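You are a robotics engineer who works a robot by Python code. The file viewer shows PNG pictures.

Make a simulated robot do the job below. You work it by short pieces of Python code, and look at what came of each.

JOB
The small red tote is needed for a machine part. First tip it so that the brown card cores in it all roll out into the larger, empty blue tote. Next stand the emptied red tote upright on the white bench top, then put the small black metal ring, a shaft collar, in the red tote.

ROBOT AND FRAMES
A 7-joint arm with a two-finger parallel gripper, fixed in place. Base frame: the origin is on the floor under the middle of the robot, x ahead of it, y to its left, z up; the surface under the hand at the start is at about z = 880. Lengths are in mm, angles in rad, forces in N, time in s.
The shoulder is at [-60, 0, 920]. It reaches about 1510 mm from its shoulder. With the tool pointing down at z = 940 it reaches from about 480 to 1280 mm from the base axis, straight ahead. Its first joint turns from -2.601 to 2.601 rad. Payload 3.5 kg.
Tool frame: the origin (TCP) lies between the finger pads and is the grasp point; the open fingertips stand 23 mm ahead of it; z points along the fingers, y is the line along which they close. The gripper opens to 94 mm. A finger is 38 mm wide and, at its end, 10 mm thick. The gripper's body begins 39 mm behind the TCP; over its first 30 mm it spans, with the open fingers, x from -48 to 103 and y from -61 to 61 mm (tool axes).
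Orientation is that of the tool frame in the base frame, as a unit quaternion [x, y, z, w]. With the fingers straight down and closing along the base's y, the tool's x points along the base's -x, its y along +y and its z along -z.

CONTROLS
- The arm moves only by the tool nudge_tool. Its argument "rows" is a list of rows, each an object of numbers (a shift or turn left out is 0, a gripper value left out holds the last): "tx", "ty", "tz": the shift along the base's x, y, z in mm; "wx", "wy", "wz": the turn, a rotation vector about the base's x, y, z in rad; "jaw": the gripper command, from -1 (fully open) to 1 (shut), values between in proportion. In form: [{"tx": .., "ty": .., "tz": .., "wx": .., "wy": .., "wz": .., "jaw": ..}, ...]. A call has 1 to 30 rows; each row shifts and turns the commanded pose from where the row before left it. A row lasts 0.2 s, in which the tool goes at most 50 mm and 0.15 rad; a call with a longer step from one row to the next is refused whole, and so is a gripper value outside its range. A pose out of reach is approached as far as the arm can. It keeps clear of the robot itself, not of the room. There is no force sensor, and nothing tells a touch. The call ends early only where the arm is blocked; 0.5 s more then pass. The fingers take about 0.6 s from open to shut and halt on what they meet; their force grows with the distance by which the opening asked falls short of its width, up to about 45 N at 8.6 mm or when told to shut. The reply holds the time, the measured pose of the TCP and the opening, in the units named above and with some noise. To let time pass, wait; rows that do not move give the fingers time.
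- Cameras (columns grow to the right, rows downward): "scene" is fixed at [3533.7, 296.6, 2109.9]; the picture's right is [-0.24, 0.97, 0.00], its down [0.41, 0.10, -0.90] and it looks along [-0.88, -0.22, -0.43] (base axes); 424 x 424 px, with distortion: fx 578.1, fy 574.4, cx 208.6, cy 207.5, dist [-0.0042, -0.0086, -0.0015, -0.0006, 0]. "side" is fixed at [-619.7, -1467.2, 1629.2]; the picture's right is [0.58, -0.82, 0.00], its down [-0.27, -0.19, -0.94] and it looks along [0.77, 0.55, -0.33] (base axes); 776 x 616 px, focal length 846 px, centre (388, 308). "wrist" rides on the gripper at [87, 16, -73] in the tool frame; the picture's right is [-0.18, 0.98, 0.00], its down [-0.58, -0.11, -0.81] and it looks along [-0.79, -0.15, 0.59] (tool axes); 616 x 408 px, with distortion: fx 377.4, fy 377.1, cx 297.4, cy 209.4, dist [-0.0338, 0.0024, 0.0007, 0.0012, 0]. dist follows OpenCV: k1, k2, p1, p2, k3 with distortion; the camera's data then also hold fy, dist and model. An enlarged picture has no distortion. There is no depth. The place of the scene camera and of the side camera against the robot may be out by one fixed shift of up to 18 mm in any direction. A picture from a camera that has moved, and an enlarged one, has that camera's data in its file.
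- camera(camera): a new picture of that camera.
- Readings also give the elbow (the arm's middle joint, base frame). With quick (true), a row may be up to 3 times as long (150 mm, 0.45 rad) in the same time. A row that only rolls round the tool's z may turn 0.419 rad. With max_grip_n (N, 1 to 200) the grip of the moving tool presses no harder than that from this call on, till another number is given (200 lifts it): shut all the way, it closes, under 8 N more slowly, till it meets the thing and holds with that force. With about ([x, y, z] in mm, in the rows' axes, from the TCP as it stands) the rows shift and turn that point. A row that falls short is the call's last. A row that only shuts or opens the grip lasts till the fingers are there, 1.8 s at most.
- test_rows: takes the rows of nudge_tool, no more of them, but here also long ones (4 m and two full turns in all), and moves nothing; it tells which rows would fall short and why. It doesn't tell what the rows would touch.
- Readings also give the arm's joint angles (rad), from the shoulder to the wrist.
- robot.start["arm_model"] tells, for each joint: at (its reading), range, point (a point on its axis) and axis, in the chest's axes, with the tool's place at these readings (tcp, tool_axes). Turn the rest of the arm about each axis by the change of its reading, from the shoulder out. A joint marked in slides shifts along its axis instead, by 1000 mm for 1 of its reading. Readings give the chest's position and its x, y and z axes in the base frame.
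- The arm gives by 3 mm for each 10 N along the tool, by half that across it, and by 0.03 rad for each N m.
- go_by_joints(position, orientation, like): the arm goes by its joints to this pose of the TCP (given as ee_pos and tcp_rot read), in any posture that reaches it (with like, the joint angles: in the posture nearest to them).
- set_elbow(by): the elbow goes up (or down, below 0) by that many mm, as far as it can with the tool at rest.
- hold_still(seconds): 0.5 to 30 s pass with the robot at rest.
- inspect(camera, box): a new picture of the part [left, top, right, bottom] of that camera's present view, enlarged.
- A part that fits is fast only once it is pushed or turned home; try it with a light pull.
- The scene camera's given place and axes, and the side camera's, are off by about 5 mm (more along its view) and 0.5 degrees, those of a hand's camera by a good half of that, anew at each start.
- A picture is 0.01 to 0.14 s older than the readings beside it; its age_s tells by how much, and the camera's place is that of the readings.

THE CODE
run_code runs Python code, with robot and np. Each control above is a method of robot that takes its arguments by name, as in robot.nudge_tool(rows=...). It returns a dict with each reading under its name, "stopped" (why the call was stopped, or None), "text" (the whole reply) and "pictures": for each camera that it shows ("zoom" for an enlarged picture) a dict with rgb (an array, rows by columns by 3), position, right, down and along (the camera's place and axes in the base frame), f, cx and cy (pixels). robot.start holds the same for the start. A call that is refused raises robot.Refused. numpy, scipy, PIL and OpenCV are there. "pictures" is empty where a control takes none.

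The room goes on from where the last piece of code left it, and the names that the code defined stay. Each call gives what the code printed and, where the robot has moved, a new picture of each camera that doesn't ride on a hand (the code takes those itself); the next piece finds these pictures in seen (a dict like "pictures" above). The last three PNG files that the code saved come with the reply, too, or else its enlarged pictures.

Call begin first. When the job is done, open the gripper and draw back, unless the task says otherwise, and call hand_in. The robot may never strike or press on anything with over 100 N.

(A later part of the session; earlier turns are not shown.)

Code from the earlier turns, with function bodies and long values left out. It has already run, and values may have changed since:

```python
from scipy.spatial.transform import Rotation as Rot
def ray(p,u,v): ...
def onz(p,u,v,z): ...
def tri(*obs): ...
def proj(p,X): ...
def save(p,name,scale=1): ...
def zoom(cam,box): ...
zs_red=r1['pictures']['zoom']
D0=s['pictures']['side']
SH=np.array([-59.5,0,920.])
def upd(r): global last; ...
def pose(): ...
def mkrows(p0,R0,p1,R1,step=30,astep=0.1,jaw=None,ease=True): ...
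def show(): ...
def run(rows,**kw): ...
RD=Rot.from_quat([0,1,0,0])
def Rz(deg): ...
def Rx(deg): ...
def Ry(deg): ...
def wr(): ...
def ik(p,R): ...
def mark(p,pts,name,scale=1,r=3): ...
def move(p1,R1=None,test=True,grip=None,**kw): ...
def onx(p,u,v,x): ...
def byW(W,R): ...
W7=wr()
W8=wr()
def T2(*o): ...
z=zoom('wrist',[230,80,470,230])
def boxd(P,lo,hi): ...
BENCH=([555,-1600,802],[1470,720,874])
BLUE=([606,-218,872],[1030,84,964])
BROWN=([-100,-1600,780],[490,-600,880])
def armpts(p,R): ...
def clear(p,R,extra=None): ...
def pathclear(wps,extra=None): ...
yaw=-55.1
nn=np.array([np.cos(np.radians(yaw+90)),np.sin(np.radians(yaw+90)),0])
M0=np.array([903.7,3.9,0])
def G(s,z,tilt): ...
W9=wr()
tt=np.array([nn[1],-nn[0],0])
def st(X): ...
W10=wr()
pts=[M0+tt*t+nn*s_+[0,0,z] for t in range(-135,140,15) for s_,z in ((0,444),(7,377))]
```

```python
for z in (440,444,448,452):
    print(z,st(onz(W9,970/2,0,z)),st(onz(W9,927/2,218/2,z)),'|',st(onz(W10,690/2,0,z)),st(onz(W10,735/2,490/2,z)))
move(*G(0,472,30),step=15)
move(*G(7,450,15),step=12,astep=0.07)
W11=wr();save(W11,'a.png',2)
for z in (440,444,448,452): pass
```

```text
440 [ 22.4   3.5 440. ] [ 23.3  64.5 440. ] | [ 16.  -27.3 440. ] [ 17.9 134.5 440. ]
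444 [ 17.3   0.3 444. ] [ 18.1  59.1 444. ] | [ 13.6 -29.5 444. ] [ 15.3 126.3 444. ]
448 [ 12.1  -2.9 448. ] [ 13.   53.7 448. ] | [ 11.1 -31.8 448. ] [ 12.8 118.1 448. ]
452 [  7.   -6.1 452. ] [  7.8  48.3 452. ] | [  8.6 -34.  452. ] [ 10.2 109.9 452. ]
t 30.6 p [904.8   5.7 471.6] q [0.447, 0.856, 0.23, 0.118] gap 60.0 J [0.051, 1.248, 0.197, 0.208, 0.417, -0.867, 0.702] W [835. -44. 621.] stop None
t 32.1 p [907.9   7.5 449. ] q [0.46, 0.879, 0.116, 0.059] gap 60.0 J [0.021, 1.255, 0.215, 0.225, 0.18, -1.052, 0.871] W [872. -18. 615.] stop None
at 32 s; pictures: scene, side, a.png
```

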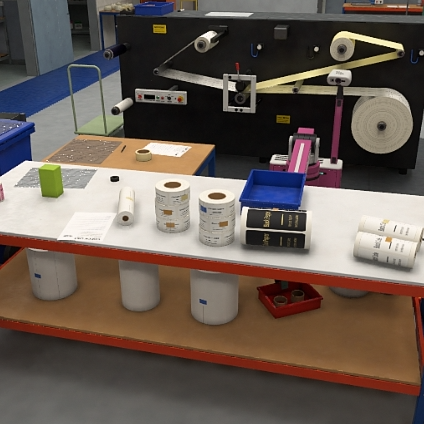

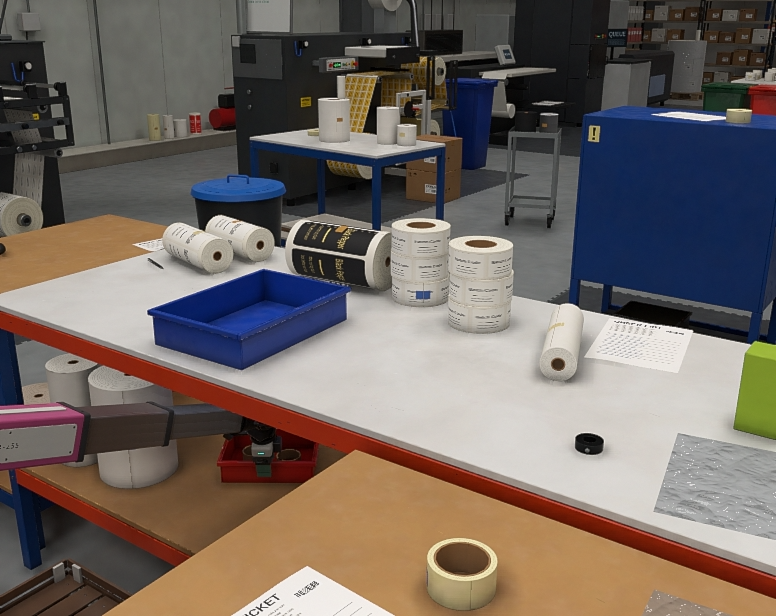

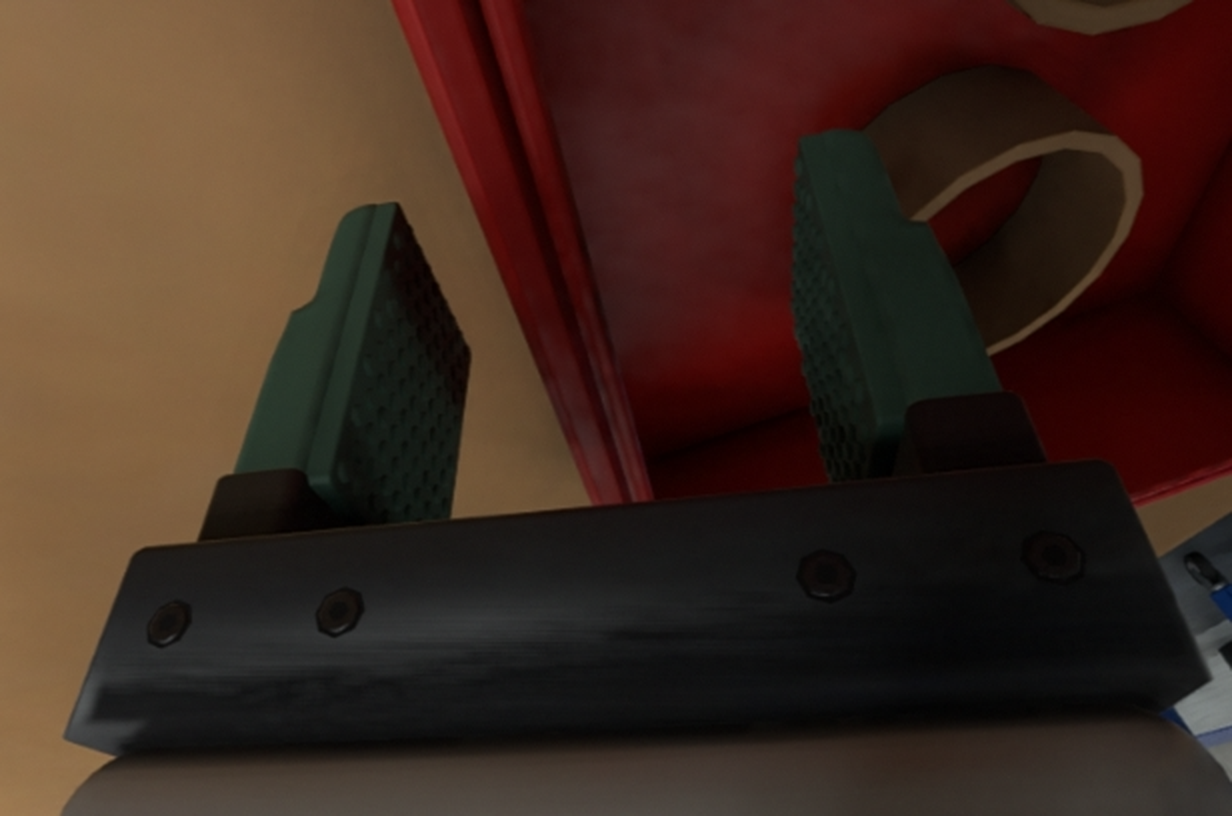

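```python
for z in (446,449,452):
    print(z,st(onz(W11,520/2,0,z)),st(onz(W11,654/2,498/2,z)),'|',st(onz(W11,392/2,0,z)),st(onz(W11,593/2,503/2,z)))
move(*G(6,428,0),step=12,astep=0.07)
W12=wr();save(W12,'a.png',2)
z=zoom('side',[130,370,350,510]);save(z,'b.png',1.5)
print(st(pose()[0]))
```

```text
446 [  9.5 -53.1 446. ] [ 10.3  46.6 446. ] | [ -2.3 -56.8 446. ] [ -1.6  41.  446. ]
449 [  9.3 -54.4 449. ] [ 10.1  41.5 449. ] | [ -2.1 -58.  449. ] [ -1.4  36.2 449. ]
452 [  9.1 -55.7 452. ] [  9.8  36.4 452. ] | [ -1.9 -59.1 452. ] [ -1.2  31.3 452. ]
t 33.8 p [909.3   6.9 428.1] q [0.461, 0.888, 0.001, -0.002] gap 60.0 J [-0.007, 1.253, 0.236, 0.246, 0.003, -1.255, 0.963] W [910.   6. 600.] stop None
[  6.3   0.7 428.1]
at 34 s; pictures: scene, side, a.png, b.png
```

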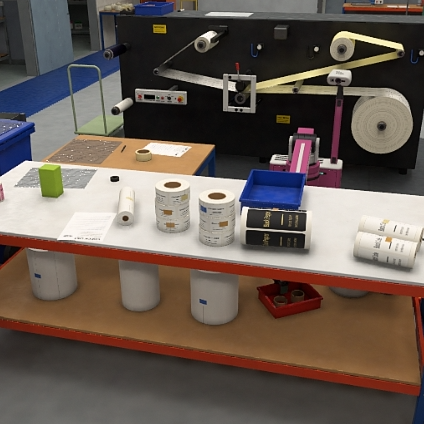

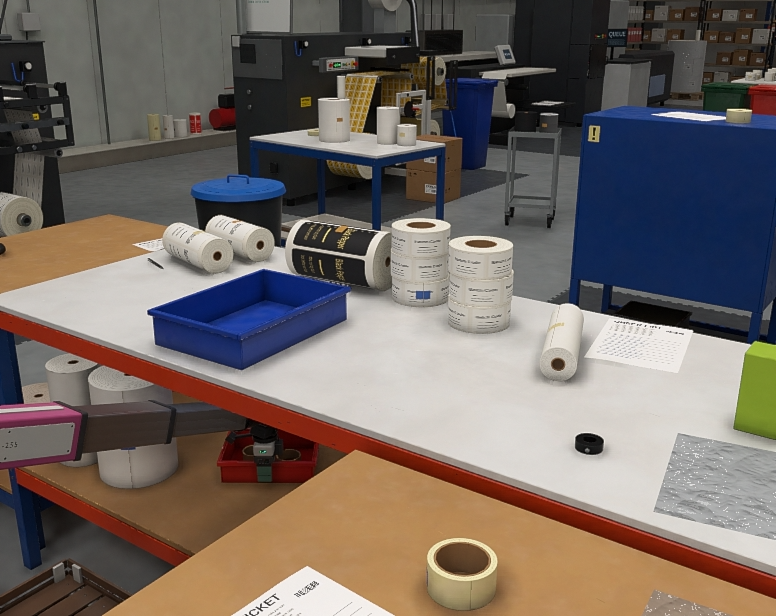

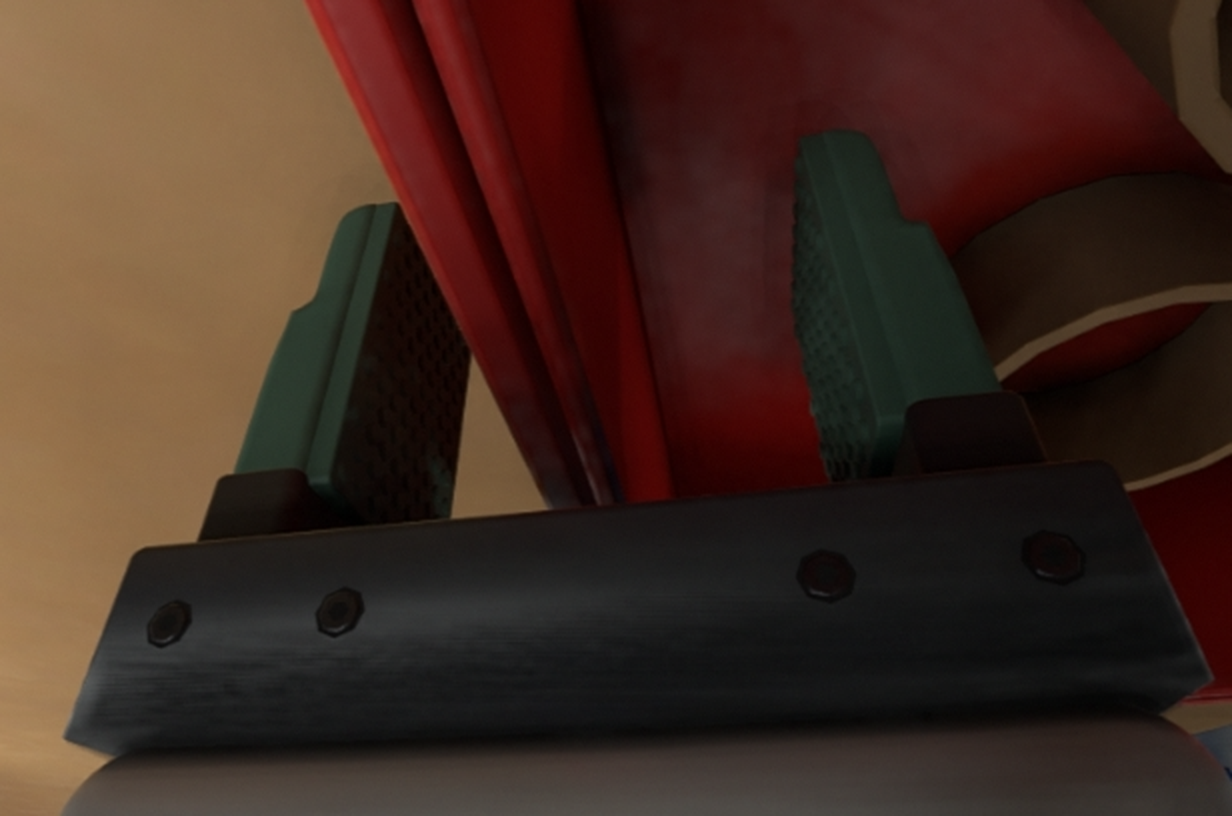

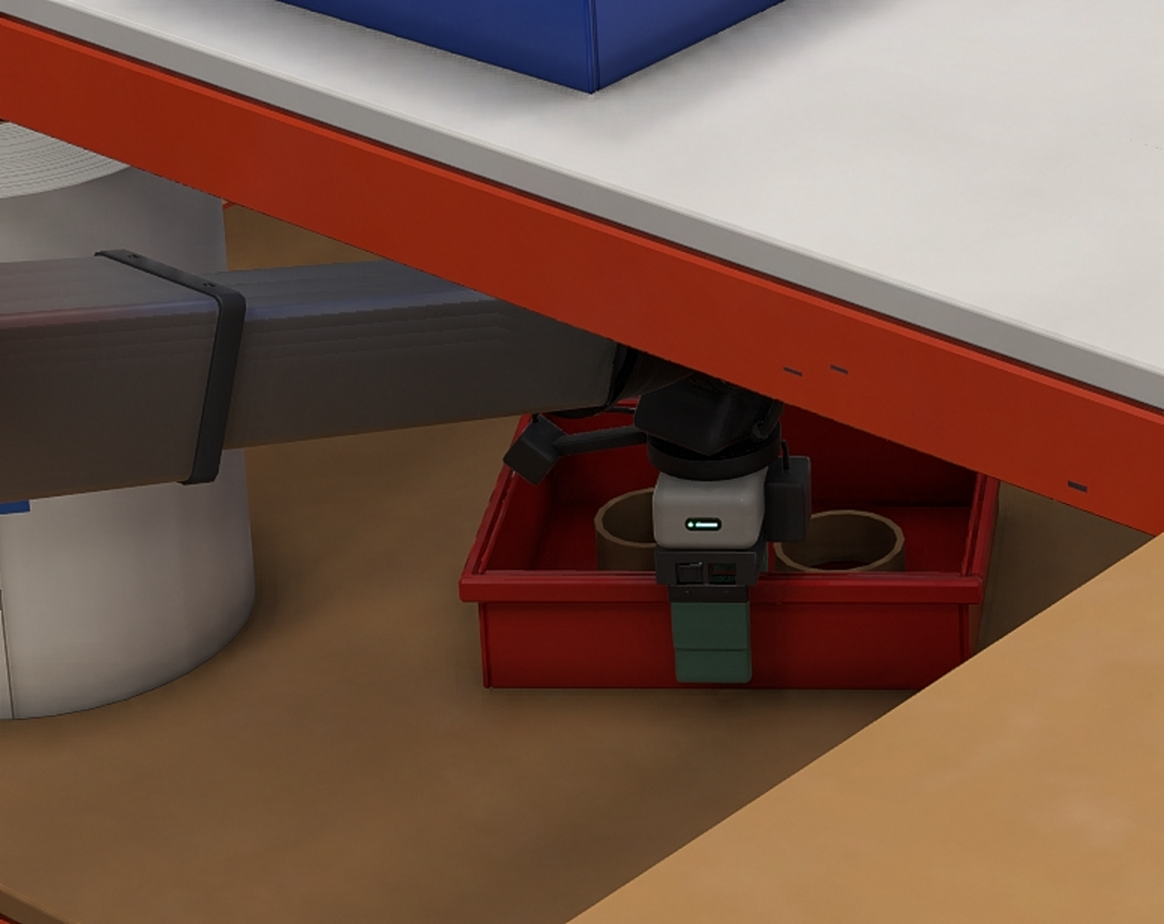

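```python
for z in (446,449,452):
    print(z,st(onz(W12,466/2,0,z)),st(onz(W12,626/2,500/2,z)),'|',st(onz(W12,306/2,0,z)),st(onz(W12,550/2,505/2,z)))
move(*G(4.5,428,0))
run([dict(jaw=j) for j in (0,0.3,0.5,0.65,0.8,1,1,1)])
W13=wr();save(W13,'a.png',1.5)
move(*G(0,446,0),step=6)
W14=wr();save(W14,'b.png',1.5)
z=zoom('scene',[240,260,340,340]);save(z,'c.png',2)
```

```text
446 [  8.6 -63.6 446. ] [  9.4   7.9 446. ] | [ -2.6 -65.8 446. ] [ -1.8   7.3 446. ]
449 [  9.3 -64.8 449. ] [ 10.1   2.8 449. ] | [ -1.3 -66.9 449. ] [ -0.5   2.3 449. ]
452 [ 10.1 -66.1 452. ] [ 10.8  -2.3 452. ] | [  0. -68. 452.] [  0.8  -2.8 452. ]
t 34.2 p [907.2   6.9 428.2] q [0.461, 0.887, -0.002, 0.001] gap 60.0 J [-0.007, 1.253, 0.234, 0.244, -0.005, -1.253, 0.967] W [907.   8. 600.] stop None
t 37.2 p [906.9   6.6 427.9] q [0.464, 0.886, 0.0, 0.002] gap 11.7 J [-0.007, 1.253, 0.234, 0.244, -0.003, -1.248, 0.974] W [906.   7. 600.] stop None
t 38.8 p [903.3   2.3 447. ] q [0.462, 0.887, 0.001, 0.001] gap 13.5 J [-0.003, 1.269, 0.23, 0.239, 0.0, -1.267, 0.965] W [903.   2. 619.] stop None
at 39 s; pictures: scene, side, a.png, b.png, c.png
```

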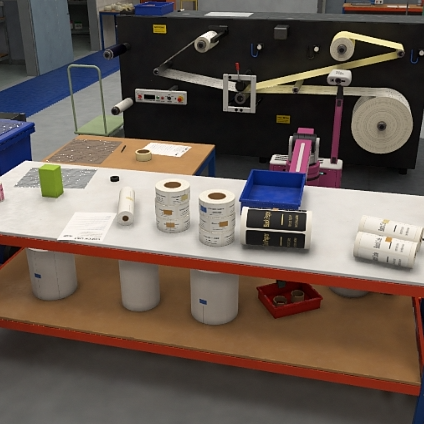

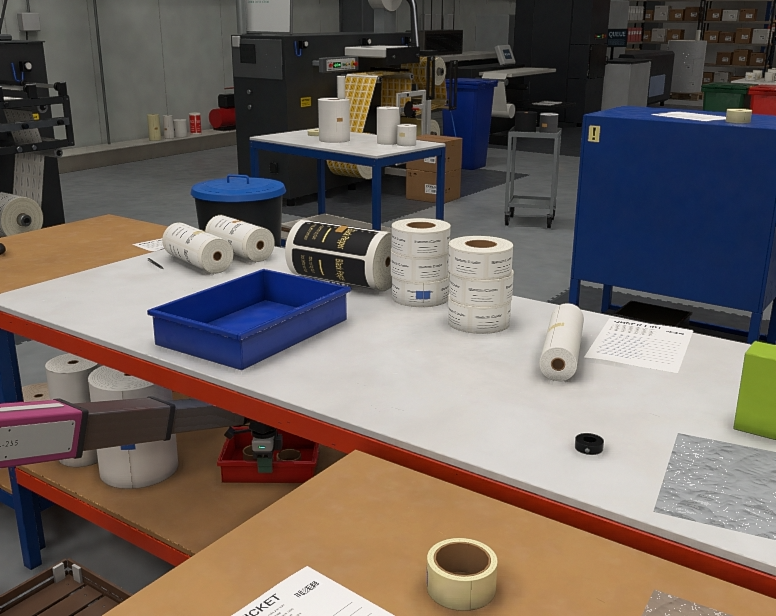

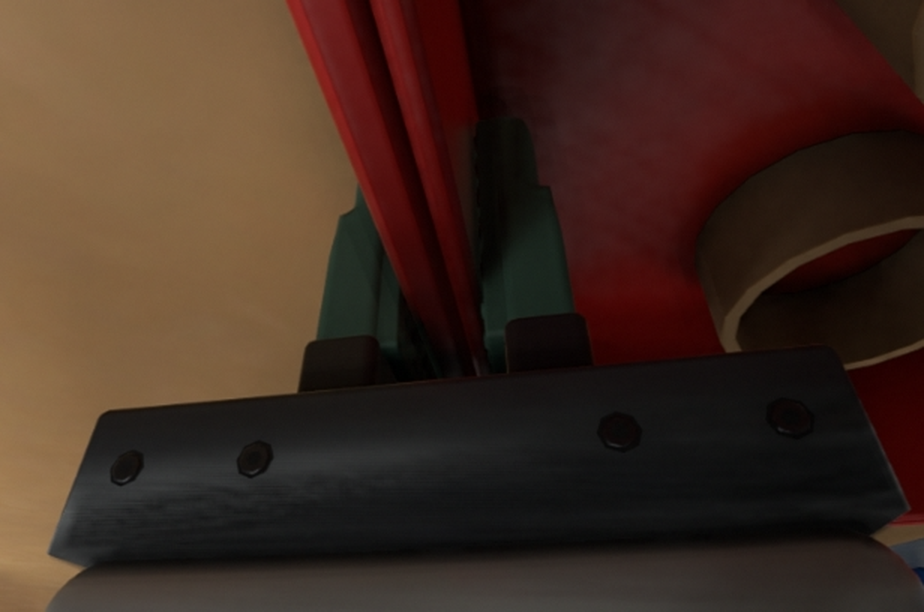

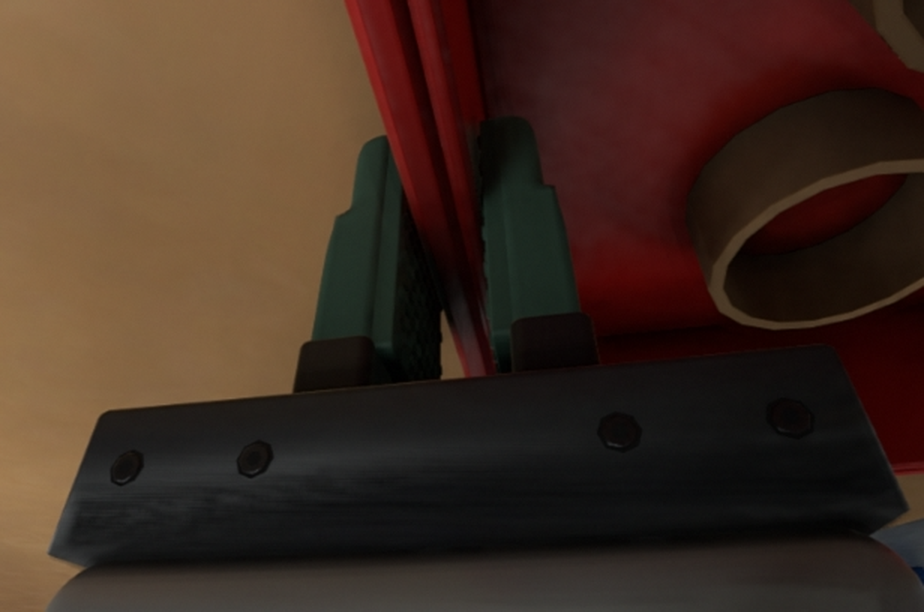

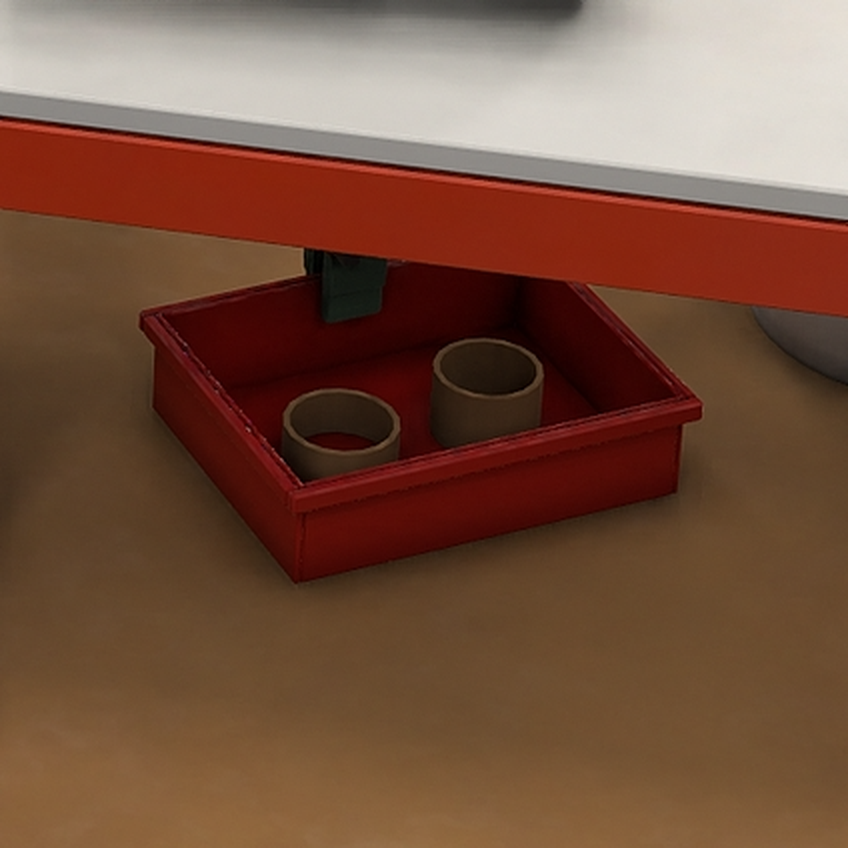

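```python
zs2=z
zd2=zoom('side',[190,390,350,510]);save(zd2,'a.png',1.5)
for nm,a,b in [('B rim',(94,184),(140,314)),('C rim',(160,262),(293,497)),('D rim',(329,222),(703,405)),('C bot',(162,296),(299,583)),('D bot',(319,258),(677,492)),('B bot',(101,224),(153,405))]:
    X=onz(zs_red,*a,440 if 'rim' in nm else 370);print(nm,proj(zs2,X)*2,b)
zw=zoom('wrist',[180,0,420,270]);save(zw,'b.png',2)
print(robot.hold_still(seconds=1)['text'])
W15=wr();save(W15,'c.png',1.5)
```

```text
B rim [[141.298 314.496]] (140, 314)
C rim [[299.648 501.629]] (293, 497)
D rim [[705.126 405.668]] (703, 405)
C bot [[304.446 583.2  ]] (299, 583)
D bot [[681.132 492.037]] (677, 492)
B bot [[158.092 410.461]] (153, 405)
t: 40.1
ee_pos: [903.3, 2.3, 447.0]
tcp_rot: [0.462, 0.887, 0.001, 0.001]
finger_gap: 12.1
joint angles: [-0.003, 1.269, 0.23, 0.239, 0.0, -1.267, 0.965]
elbow: [809.4, 3.9, 648.0]
chest position: [-58.6, 0.1, 919.4]
chest axes: [[1.0, 0.0, 0.0001], [0.0, 1.0, -0.0002], [-0.0001, 0.0002, 1.0]]
at 40 s; pictures: scene, side, a.png, b.png, c.png
```

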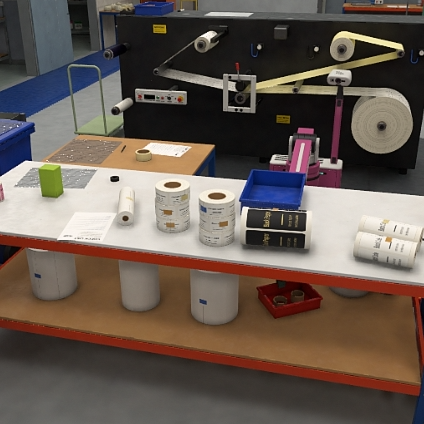

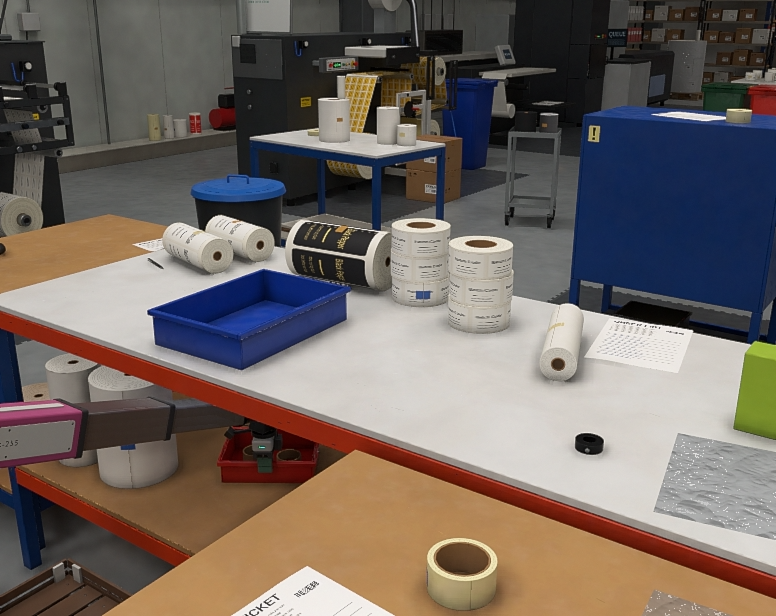

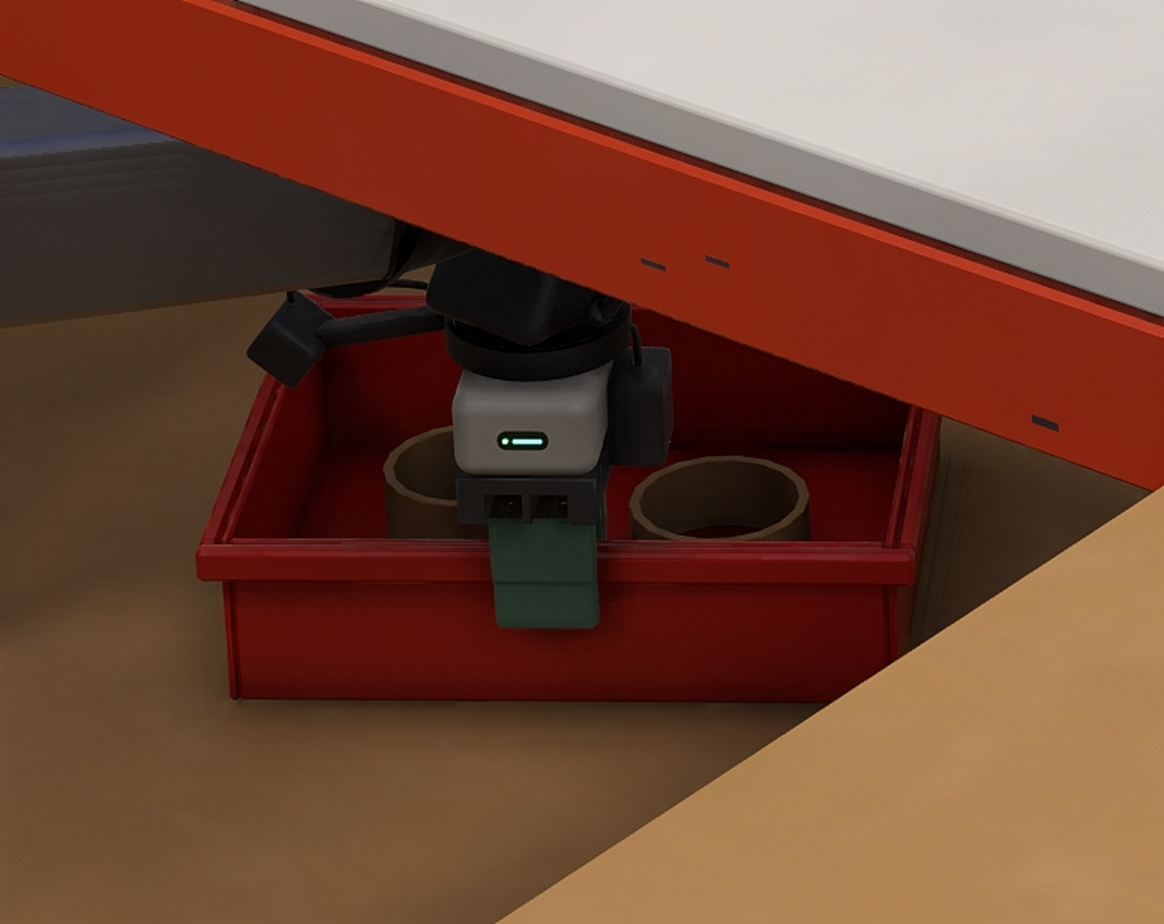

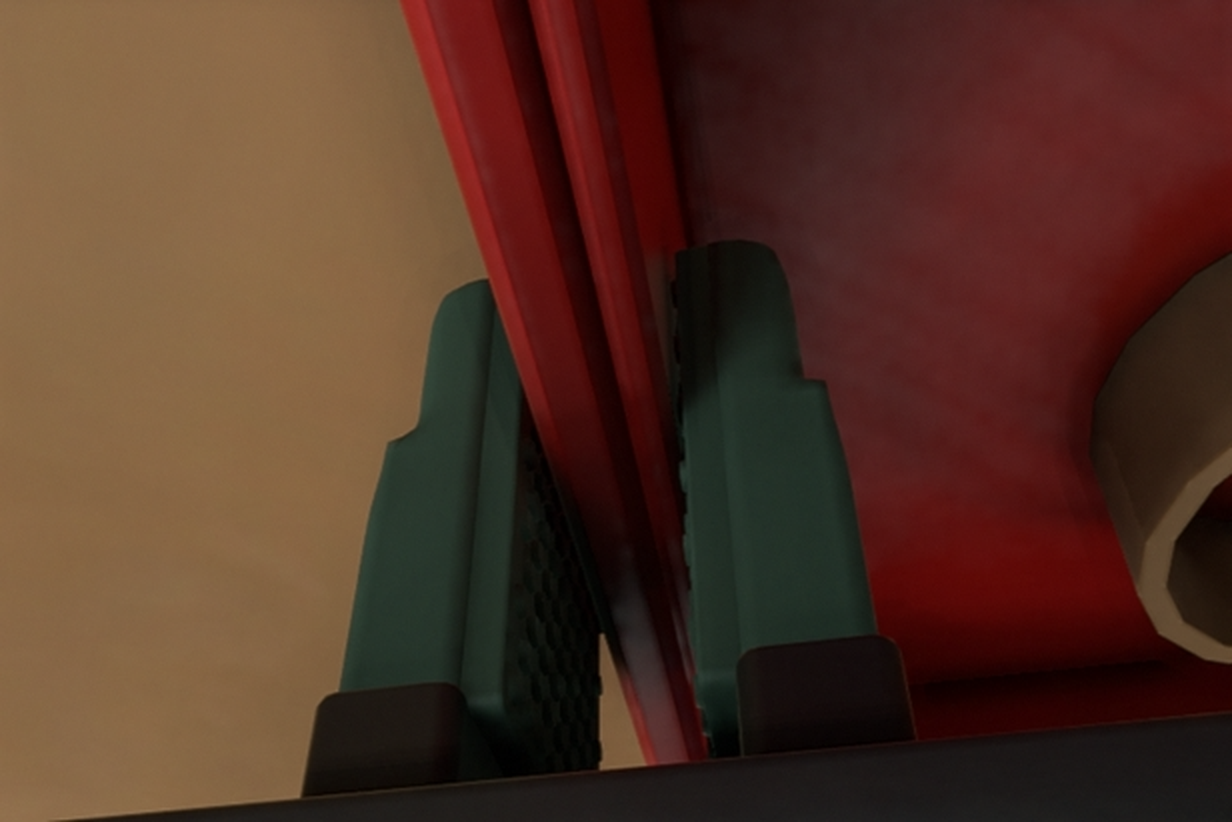

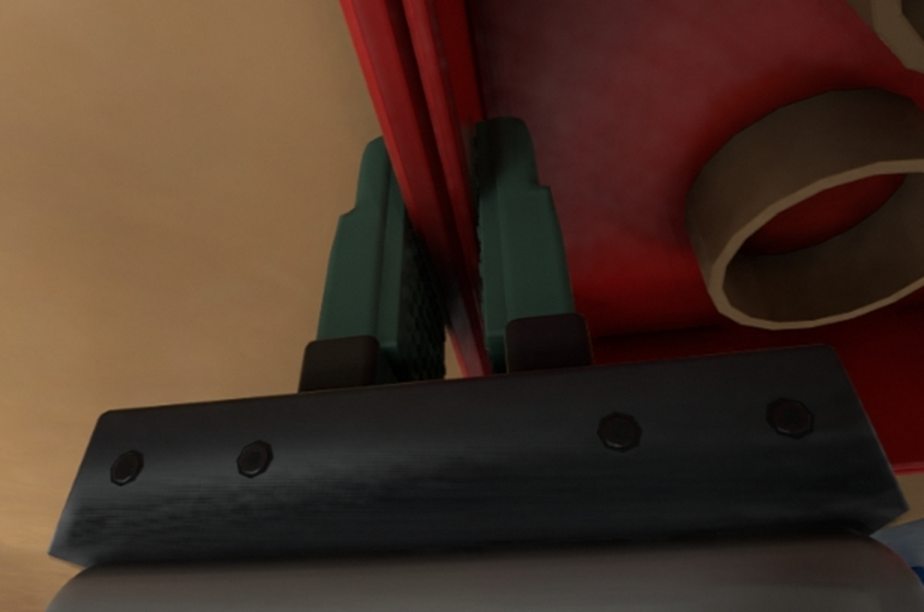

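```python
run([dict(jaw=0.2)])
move(*G(1.5,426,0),step=10,jaw=0.2)
r=run([dict(jaw=1)],max_grip_n=200);print(r['text'])
for i in range(2):
    upd(robot.hold_still(seconds=0.7));show()
Wa=wr()
r=run([dict(tz=2,jaw=1),dict(tz=2,jaw=1),dict(tz=2,jaw=1)])
Wb=wr()
upd(robot.hold_still(seconds=0.7));show()
save(np.vstack([Wa['rgb'],Wb['rgb']]),'a.png',1.5)
zd2=zoom('side',[190,390,350,510]);save(zd2,'b.png',1.5)
```

```text
t 40.7 p [903.3   2.4 447.1] q [0.462, 0.887, 0.001, 0.001] gap 37.8 J [-0.003, 1.269, 0.23, 0.239, 0.0, -1.267, 0.965] W [903.   2. 619.] stop None
t 42.3 p [905.1   4.4 424.9] q [0.462, 0.887, -0.003, -0.003] gap 37.8 J [-0.005, 1.25, 0.234, 0.244, -0.002, -1.257, 0.967] W [906.   5. 597.] stop None
t 43.1 p [905.2   4.6 425.1] q [0.463, 0.886, 0.0, -0.001] gap 11.6 J [-0.005, 1.25, 0.234, 0.244, 0.002, -1.251, 0.967] W [906.   4. 597.] stop None
t: 43.1
ee_pos: [905.2, 4.6, 425.1]
tcp_rot: [0.463, 0.886, 0.0, -0.001]
finger_gap: 11.6
joint angles: [-0.005, 1.25, 0.234, 0.244, 0.002, -1.251, 0.967]
elbow: [812.2, 5.3, 629.8]
joints allow a turn about the tool's z of: [1.92, -3.84]
chest position: [-58.6, 0.1, 919.4]
chest axes: [[1.0, 0.0, 0.0001], [0.0, 1.0, -0.0002], [-0.0001, 0.0002, 1.0]]
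t 43.8 p [905.1   4.6 425.1] q [0.463, 0.886, 0.0, -0.001] gap 11.6 J [-0.005, 1.25, 0.234, 0.244, 0.002, -1.25, 0.967] W [905.   4. 597.] stop None
t 44.5 p [905.1   4.6 425.1] q [0.463, 0.886, 0.0, -0.001] gap 11.6 J [-0.005, 1.25, 0.234, 0.244, 0.002, -1.25, 0.967] W [905.   4. 597.] stop None
t 45.5 p [905.7   6.1 430. ] q [0.463, 0.886, -0.006, -0.004] gap 11.6 J [-0.007, 1.255, 0.234, 0.244, -0.009, -1.269, 0.97] W [908.   7. 602.] stop None
t 46.2 p [905.7   6.1 430. ] q [0.463, 0.886, -0.006, -0.004] gap 11.6 J [-0.007, 1.255, 0.234, 0.244, -0.009, -1.269, 0.97] W [908.   7. 602.] stop None
at 46 s; pictures: scene, side, a.png, b.png
```

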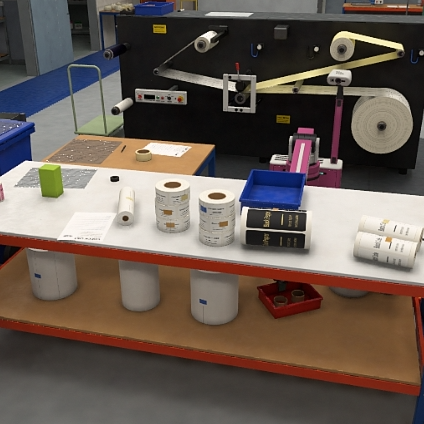

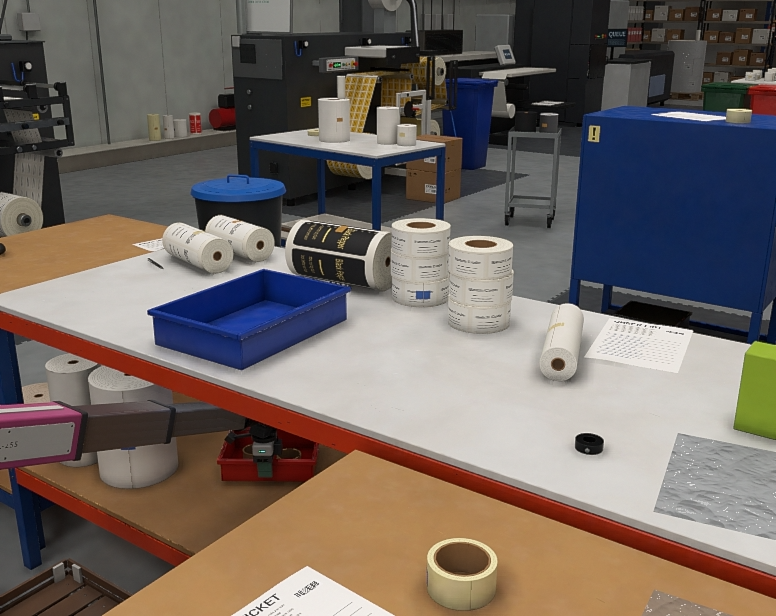

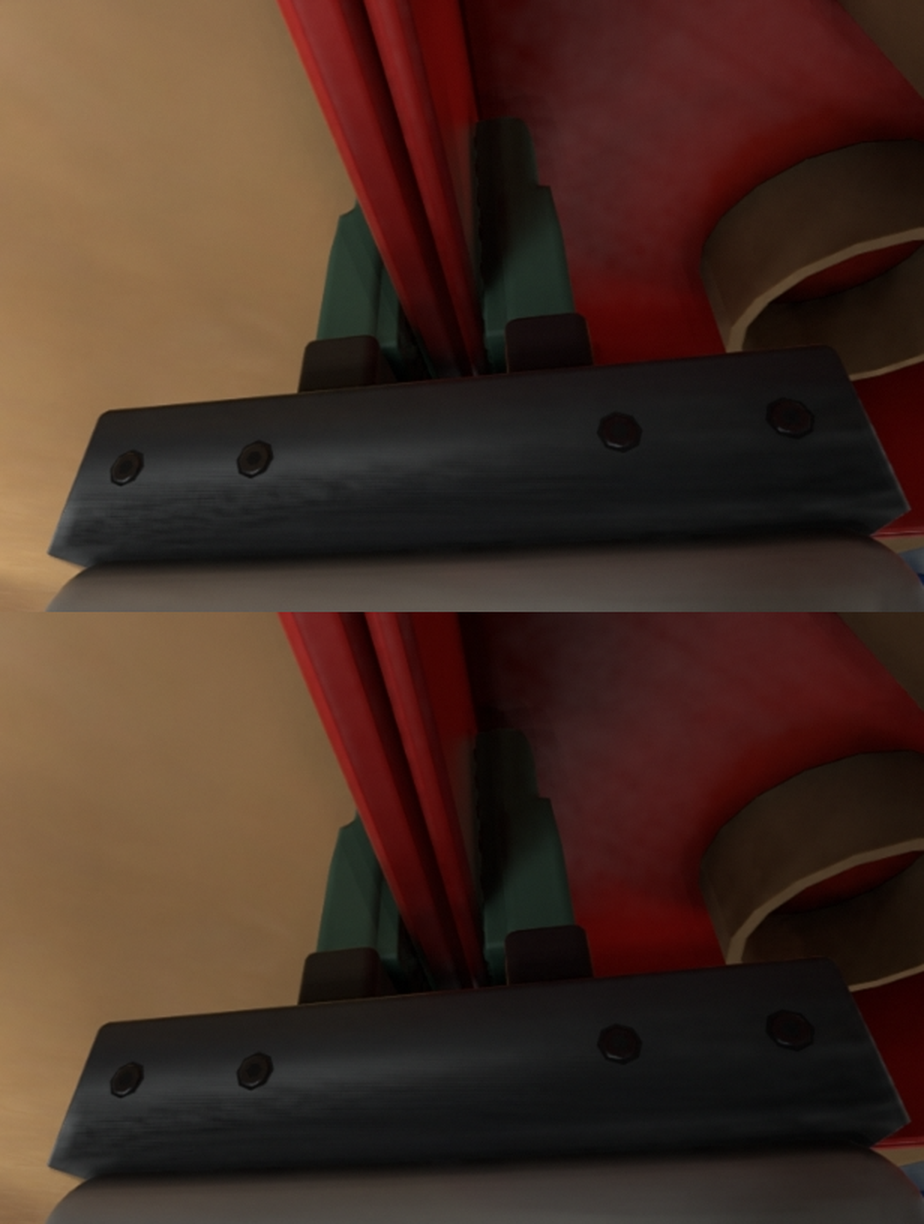

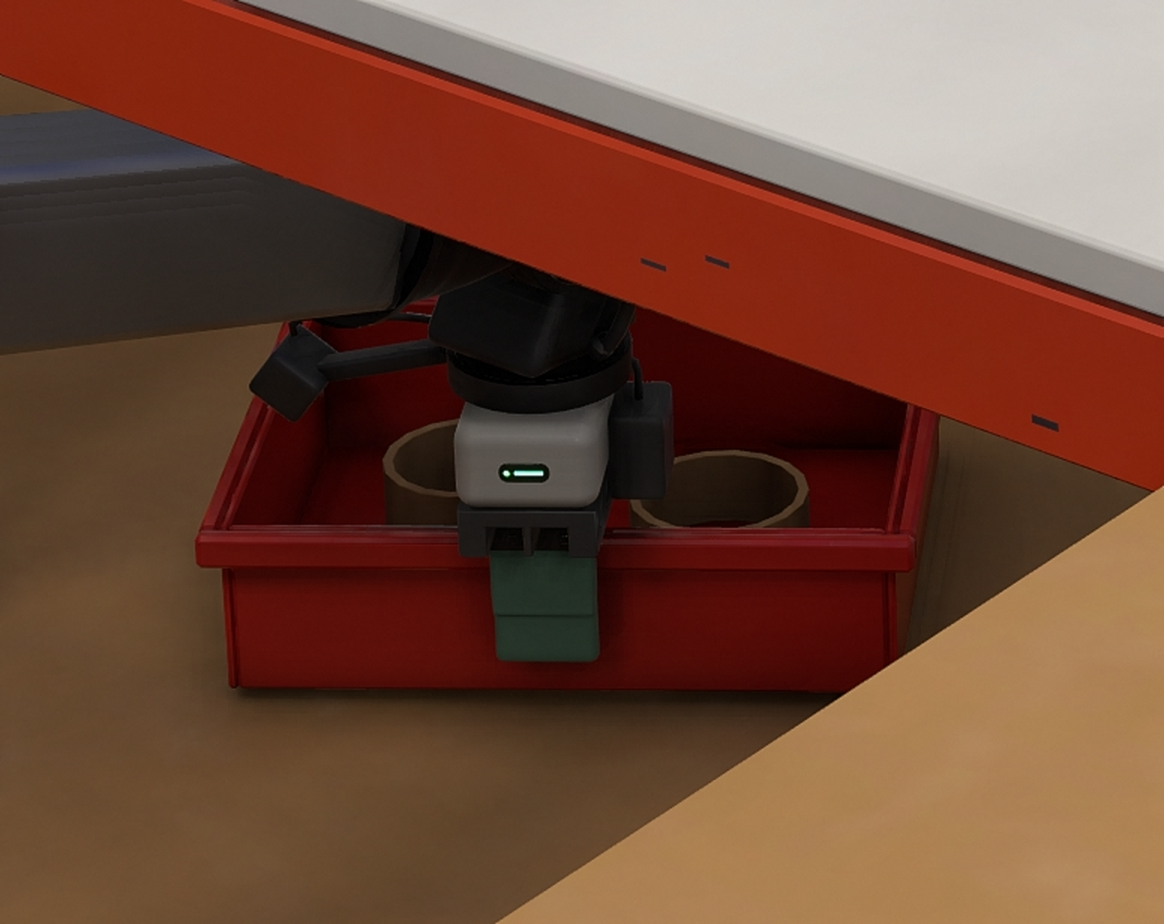

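```python
r=run([dict(tz=2,jaw=1)]*3)
Wc=wr()
r=run([dict(tz=2,jaw=1)]*3)
Wd=wr()
upd(robot.hold_still(seconds=1.5));show()
We=wr()
save(np.vstack([Wc['rgb'],Wd['rgb'],We['rgb']]),'a.png',1.2)
zd2=zoom('side',[190,390,350,510]);save(zd2,'b.png',1.5)
z=zoom('scene',[240,260,340,340]);save(z,'c.png',2)
```

```text
t 47.7 p [905.2   4.8 437.9] q [0.463, 0.886, -0.002, -0.003] gap 11.6 J [-0.005, 1.26, 0.232, 0.243, 0.0, -1.267, 0.967] W [906.   5. 610.] stop None
t 48.6 p [905.2   6.  443.6] q [0.464, 0.886, -0.001, -0.003] gap 11.6 J [-0.007, 1.267, 0.232, 0.243, 0.0, -1.274, 0.967] W [906.   6. 616.] stop None
t 50.1 p [905.2   6.  443.6] q [0.463, 0.886, -0.002, -0.003] gap 11.6 J [-0.007, 1.267, 0.232, 0.243, 0.0, -1.274, 0.967] W [906.   6. 616.] stop None
at 50 s; pictures: scene, side, a.png, b.png, c.png
```

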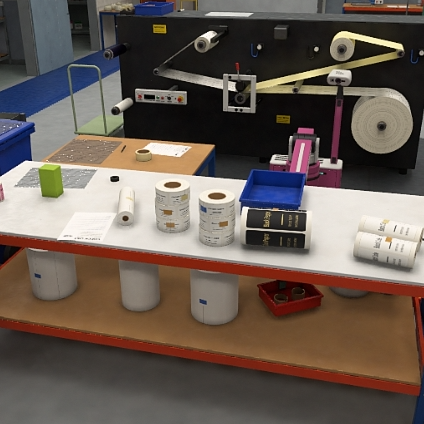

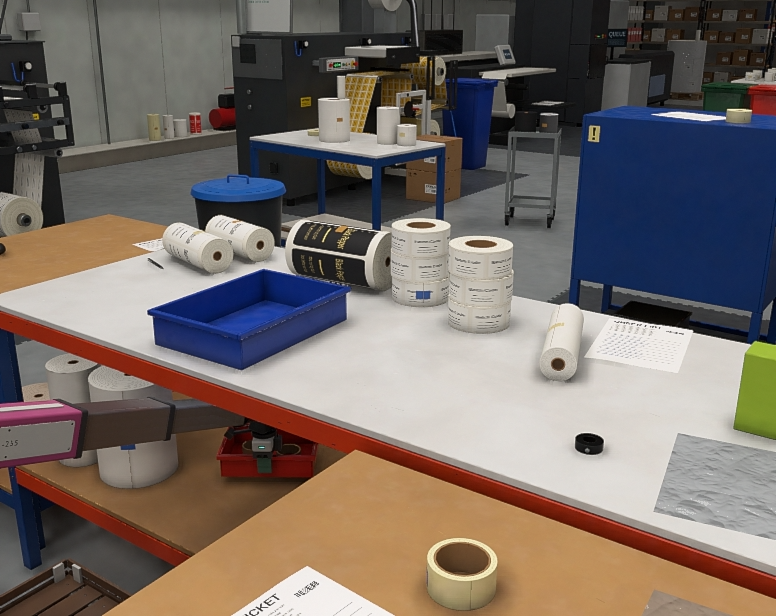

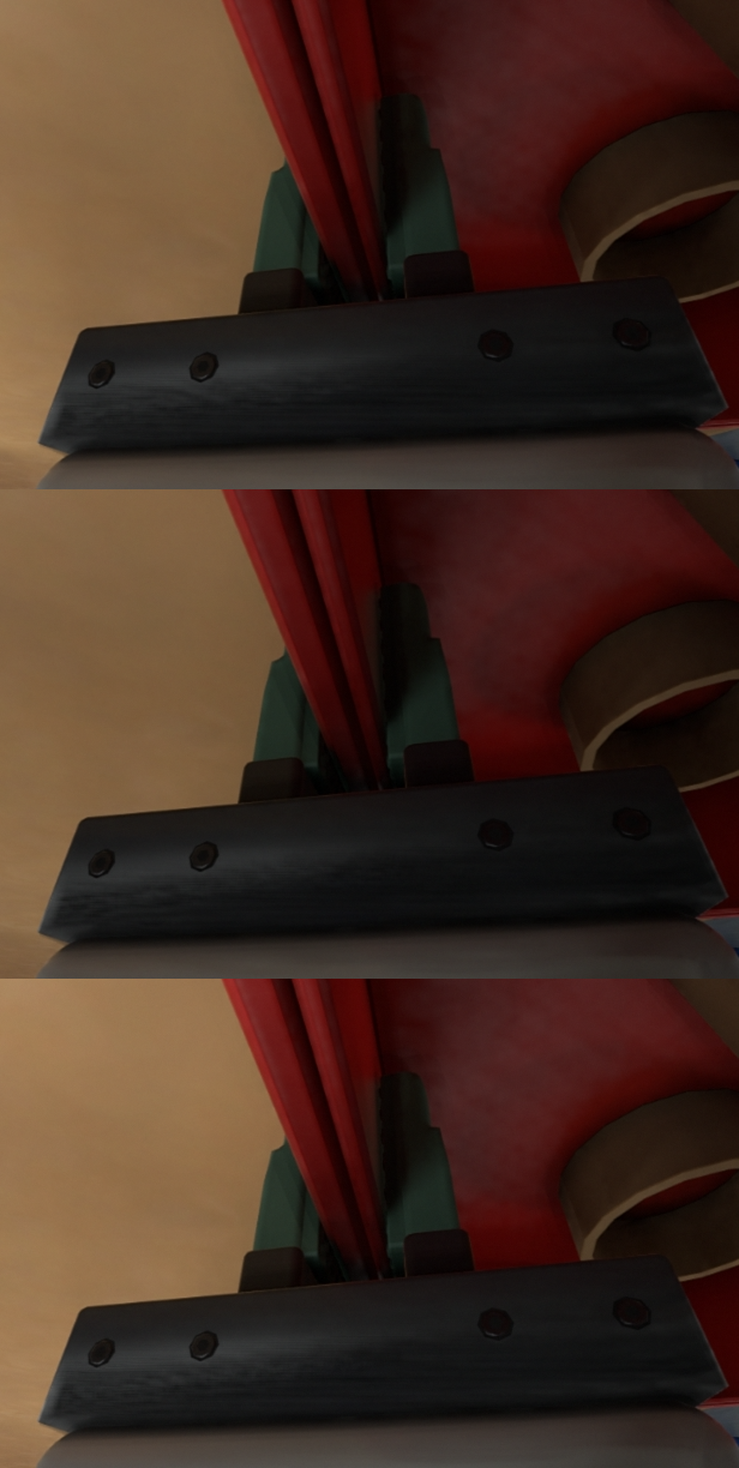

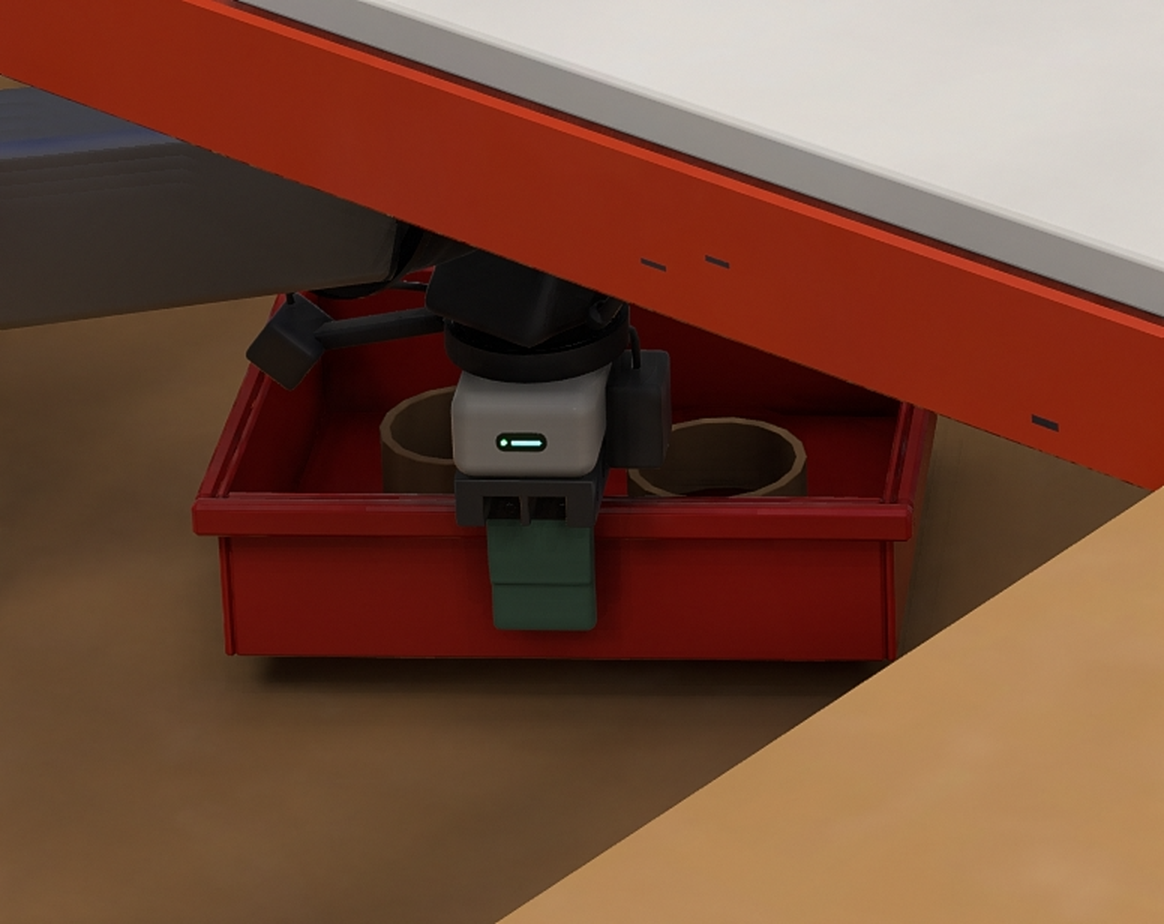

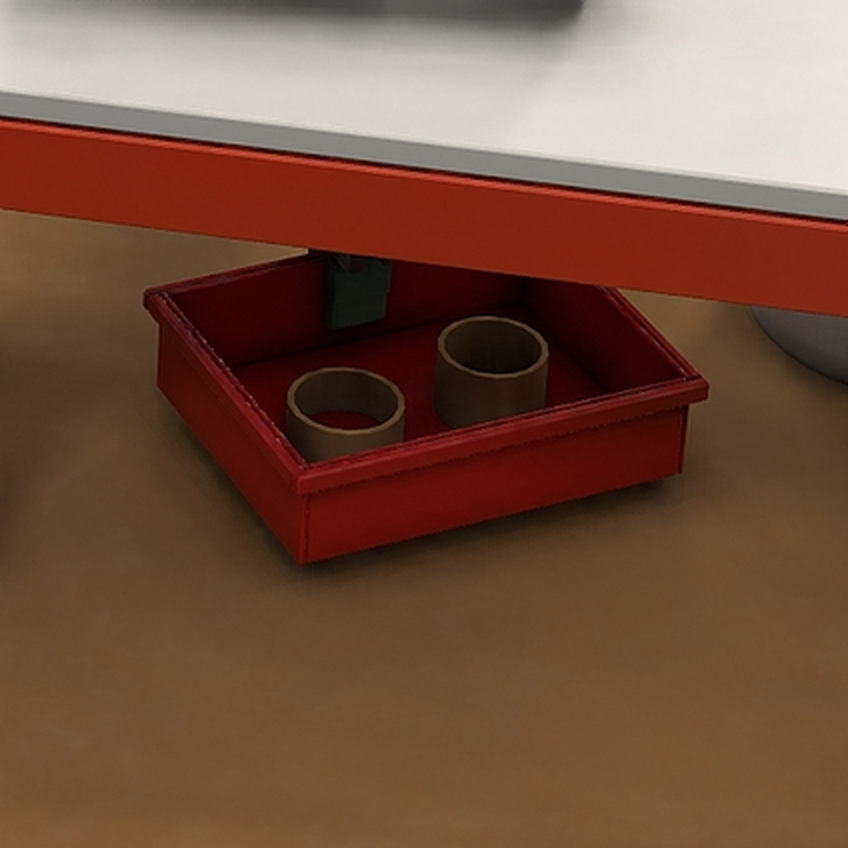

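```python
TOTE=np.array([[x,y,z] for x in np.linspace(-138,138,9) for y in np.linspace(-6,193,7) for z in (-25,12,49)],float)
wps=[pose(),(np.array([720,-125,450]),Rz(-55)*RD),(np.array([640,-220,455]),Rz(-25)*RD),(np.array([370,-365,520]),RD),(np.array([370,-365,970]),RD),(np.array([520,-500,1020]),RD),(np.array([780,-450,1050]),RD),(np.array([814,-160,1050]),RD)]
pathclear(wps,TOTE)
rows=[]
for a,b in zip(wps[:-1],wps[1:]): rows+=mkrows(*a,*b,step=200,astep=0.5,ease=False,jaw=1)
print(len(rows),robot.test_rows(rows=rows)['text'])
move(*wps[1],step=20,jaw=1)
move(*wps[2],step=20,astep=0.07,jaw=1)
Wf=wr();save(Wf,'a.png',1.5)
```

```text
[ 720 -125  450] {'bench': 26, 'blue': 108, 'brown': 470, 't_bench': 327, 't_blue': 397, 't_brown': 560, 't_rollL': 125, 't_col': 546, 't_minz': 392} L 844 1013 j6 69.3 72.9
[ 640 -220  455] {'bench': 61, 'blue': 144, 'brown': 381, 't_bench': 322, 't_blue': 392, 't_brown': 501, 't_rollL': 156, 't_col': 446, 't_minz': 401} L 790 844 j6 68.2 69.3
[ 370 -365  520] {'bench': 78, 'blue': 162, 'brown': 197, 't_bench': 261, 't_blue': 339, 't_brown': 328, 't_rollL': 274, 't_col': 188, 't_minz': 406} L 608 790 j6 67.7 68.2
[ 370 -365  970] {'bench': 127, 'blue': 206, 'brown': 173, 't_bench': 47, 't_blue': 98, 't_brown': 229, 't_rollL': 480, 't_col': 188, 't_minz': 471} L 564 608 j6 68.0 111.5
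[ 520 -500 1020] {'bench': 121, 'blue': 199, 'brown': 125, 't_bench': 59, 't_blue': 31, 't_brown': 130, 't_rollL': 1480, 't_col': 188, 't_minz': 921} L 606 812 j6 109.6 111.5
[ 780 -450 1050] {'bench': 124, 'blue': 147, 'brown': 125, 't_bench': 97, 't_blue': 53, 't_brown': 130, 't_rollL': 1510, 't_col': 388, 't_minz': 971} L 812 999 j6 107.6 109.6
[ 814 -160 1050] {'bench': 153, 'blue': 63, 'brown': 313, 't_bench': 127, 't_blue': 37, 't_brown': 241, 't_rollL': 1220, 't_col': 577, 't_minz': 1001} L 938 999 j6 107.6 108.8
15 would fall short: row 14, 15 (row 14: the arm would meet the robot's body; short by 59.0 mm and 0.0 rad; no clear posture reaches the last pose from here; it does with the tool turned by [-0.262, 0.0, 0.0] rad about the base axes)
t 53.3 p [ 719.  -124.7  449.8] q [0.462, 0.887, -0.001, 0.002] gap 11.6 J [0.159, 1.21, 0.147, 0.157, -0.002, -1.204, 0.801] W [ 719. -124.  622.] stop None
t 55.8 p [ 641.5 -220.   454. ] q [0.215, 0.977, 0.001, 0.0] gap 11.6 J [0.305, 1.192, 0.12, 0.131, 0.002, -1.19, 0.127] W [ 641. -220.  626.] stop None
at 56 s; pictures: scene, side, a.png
```

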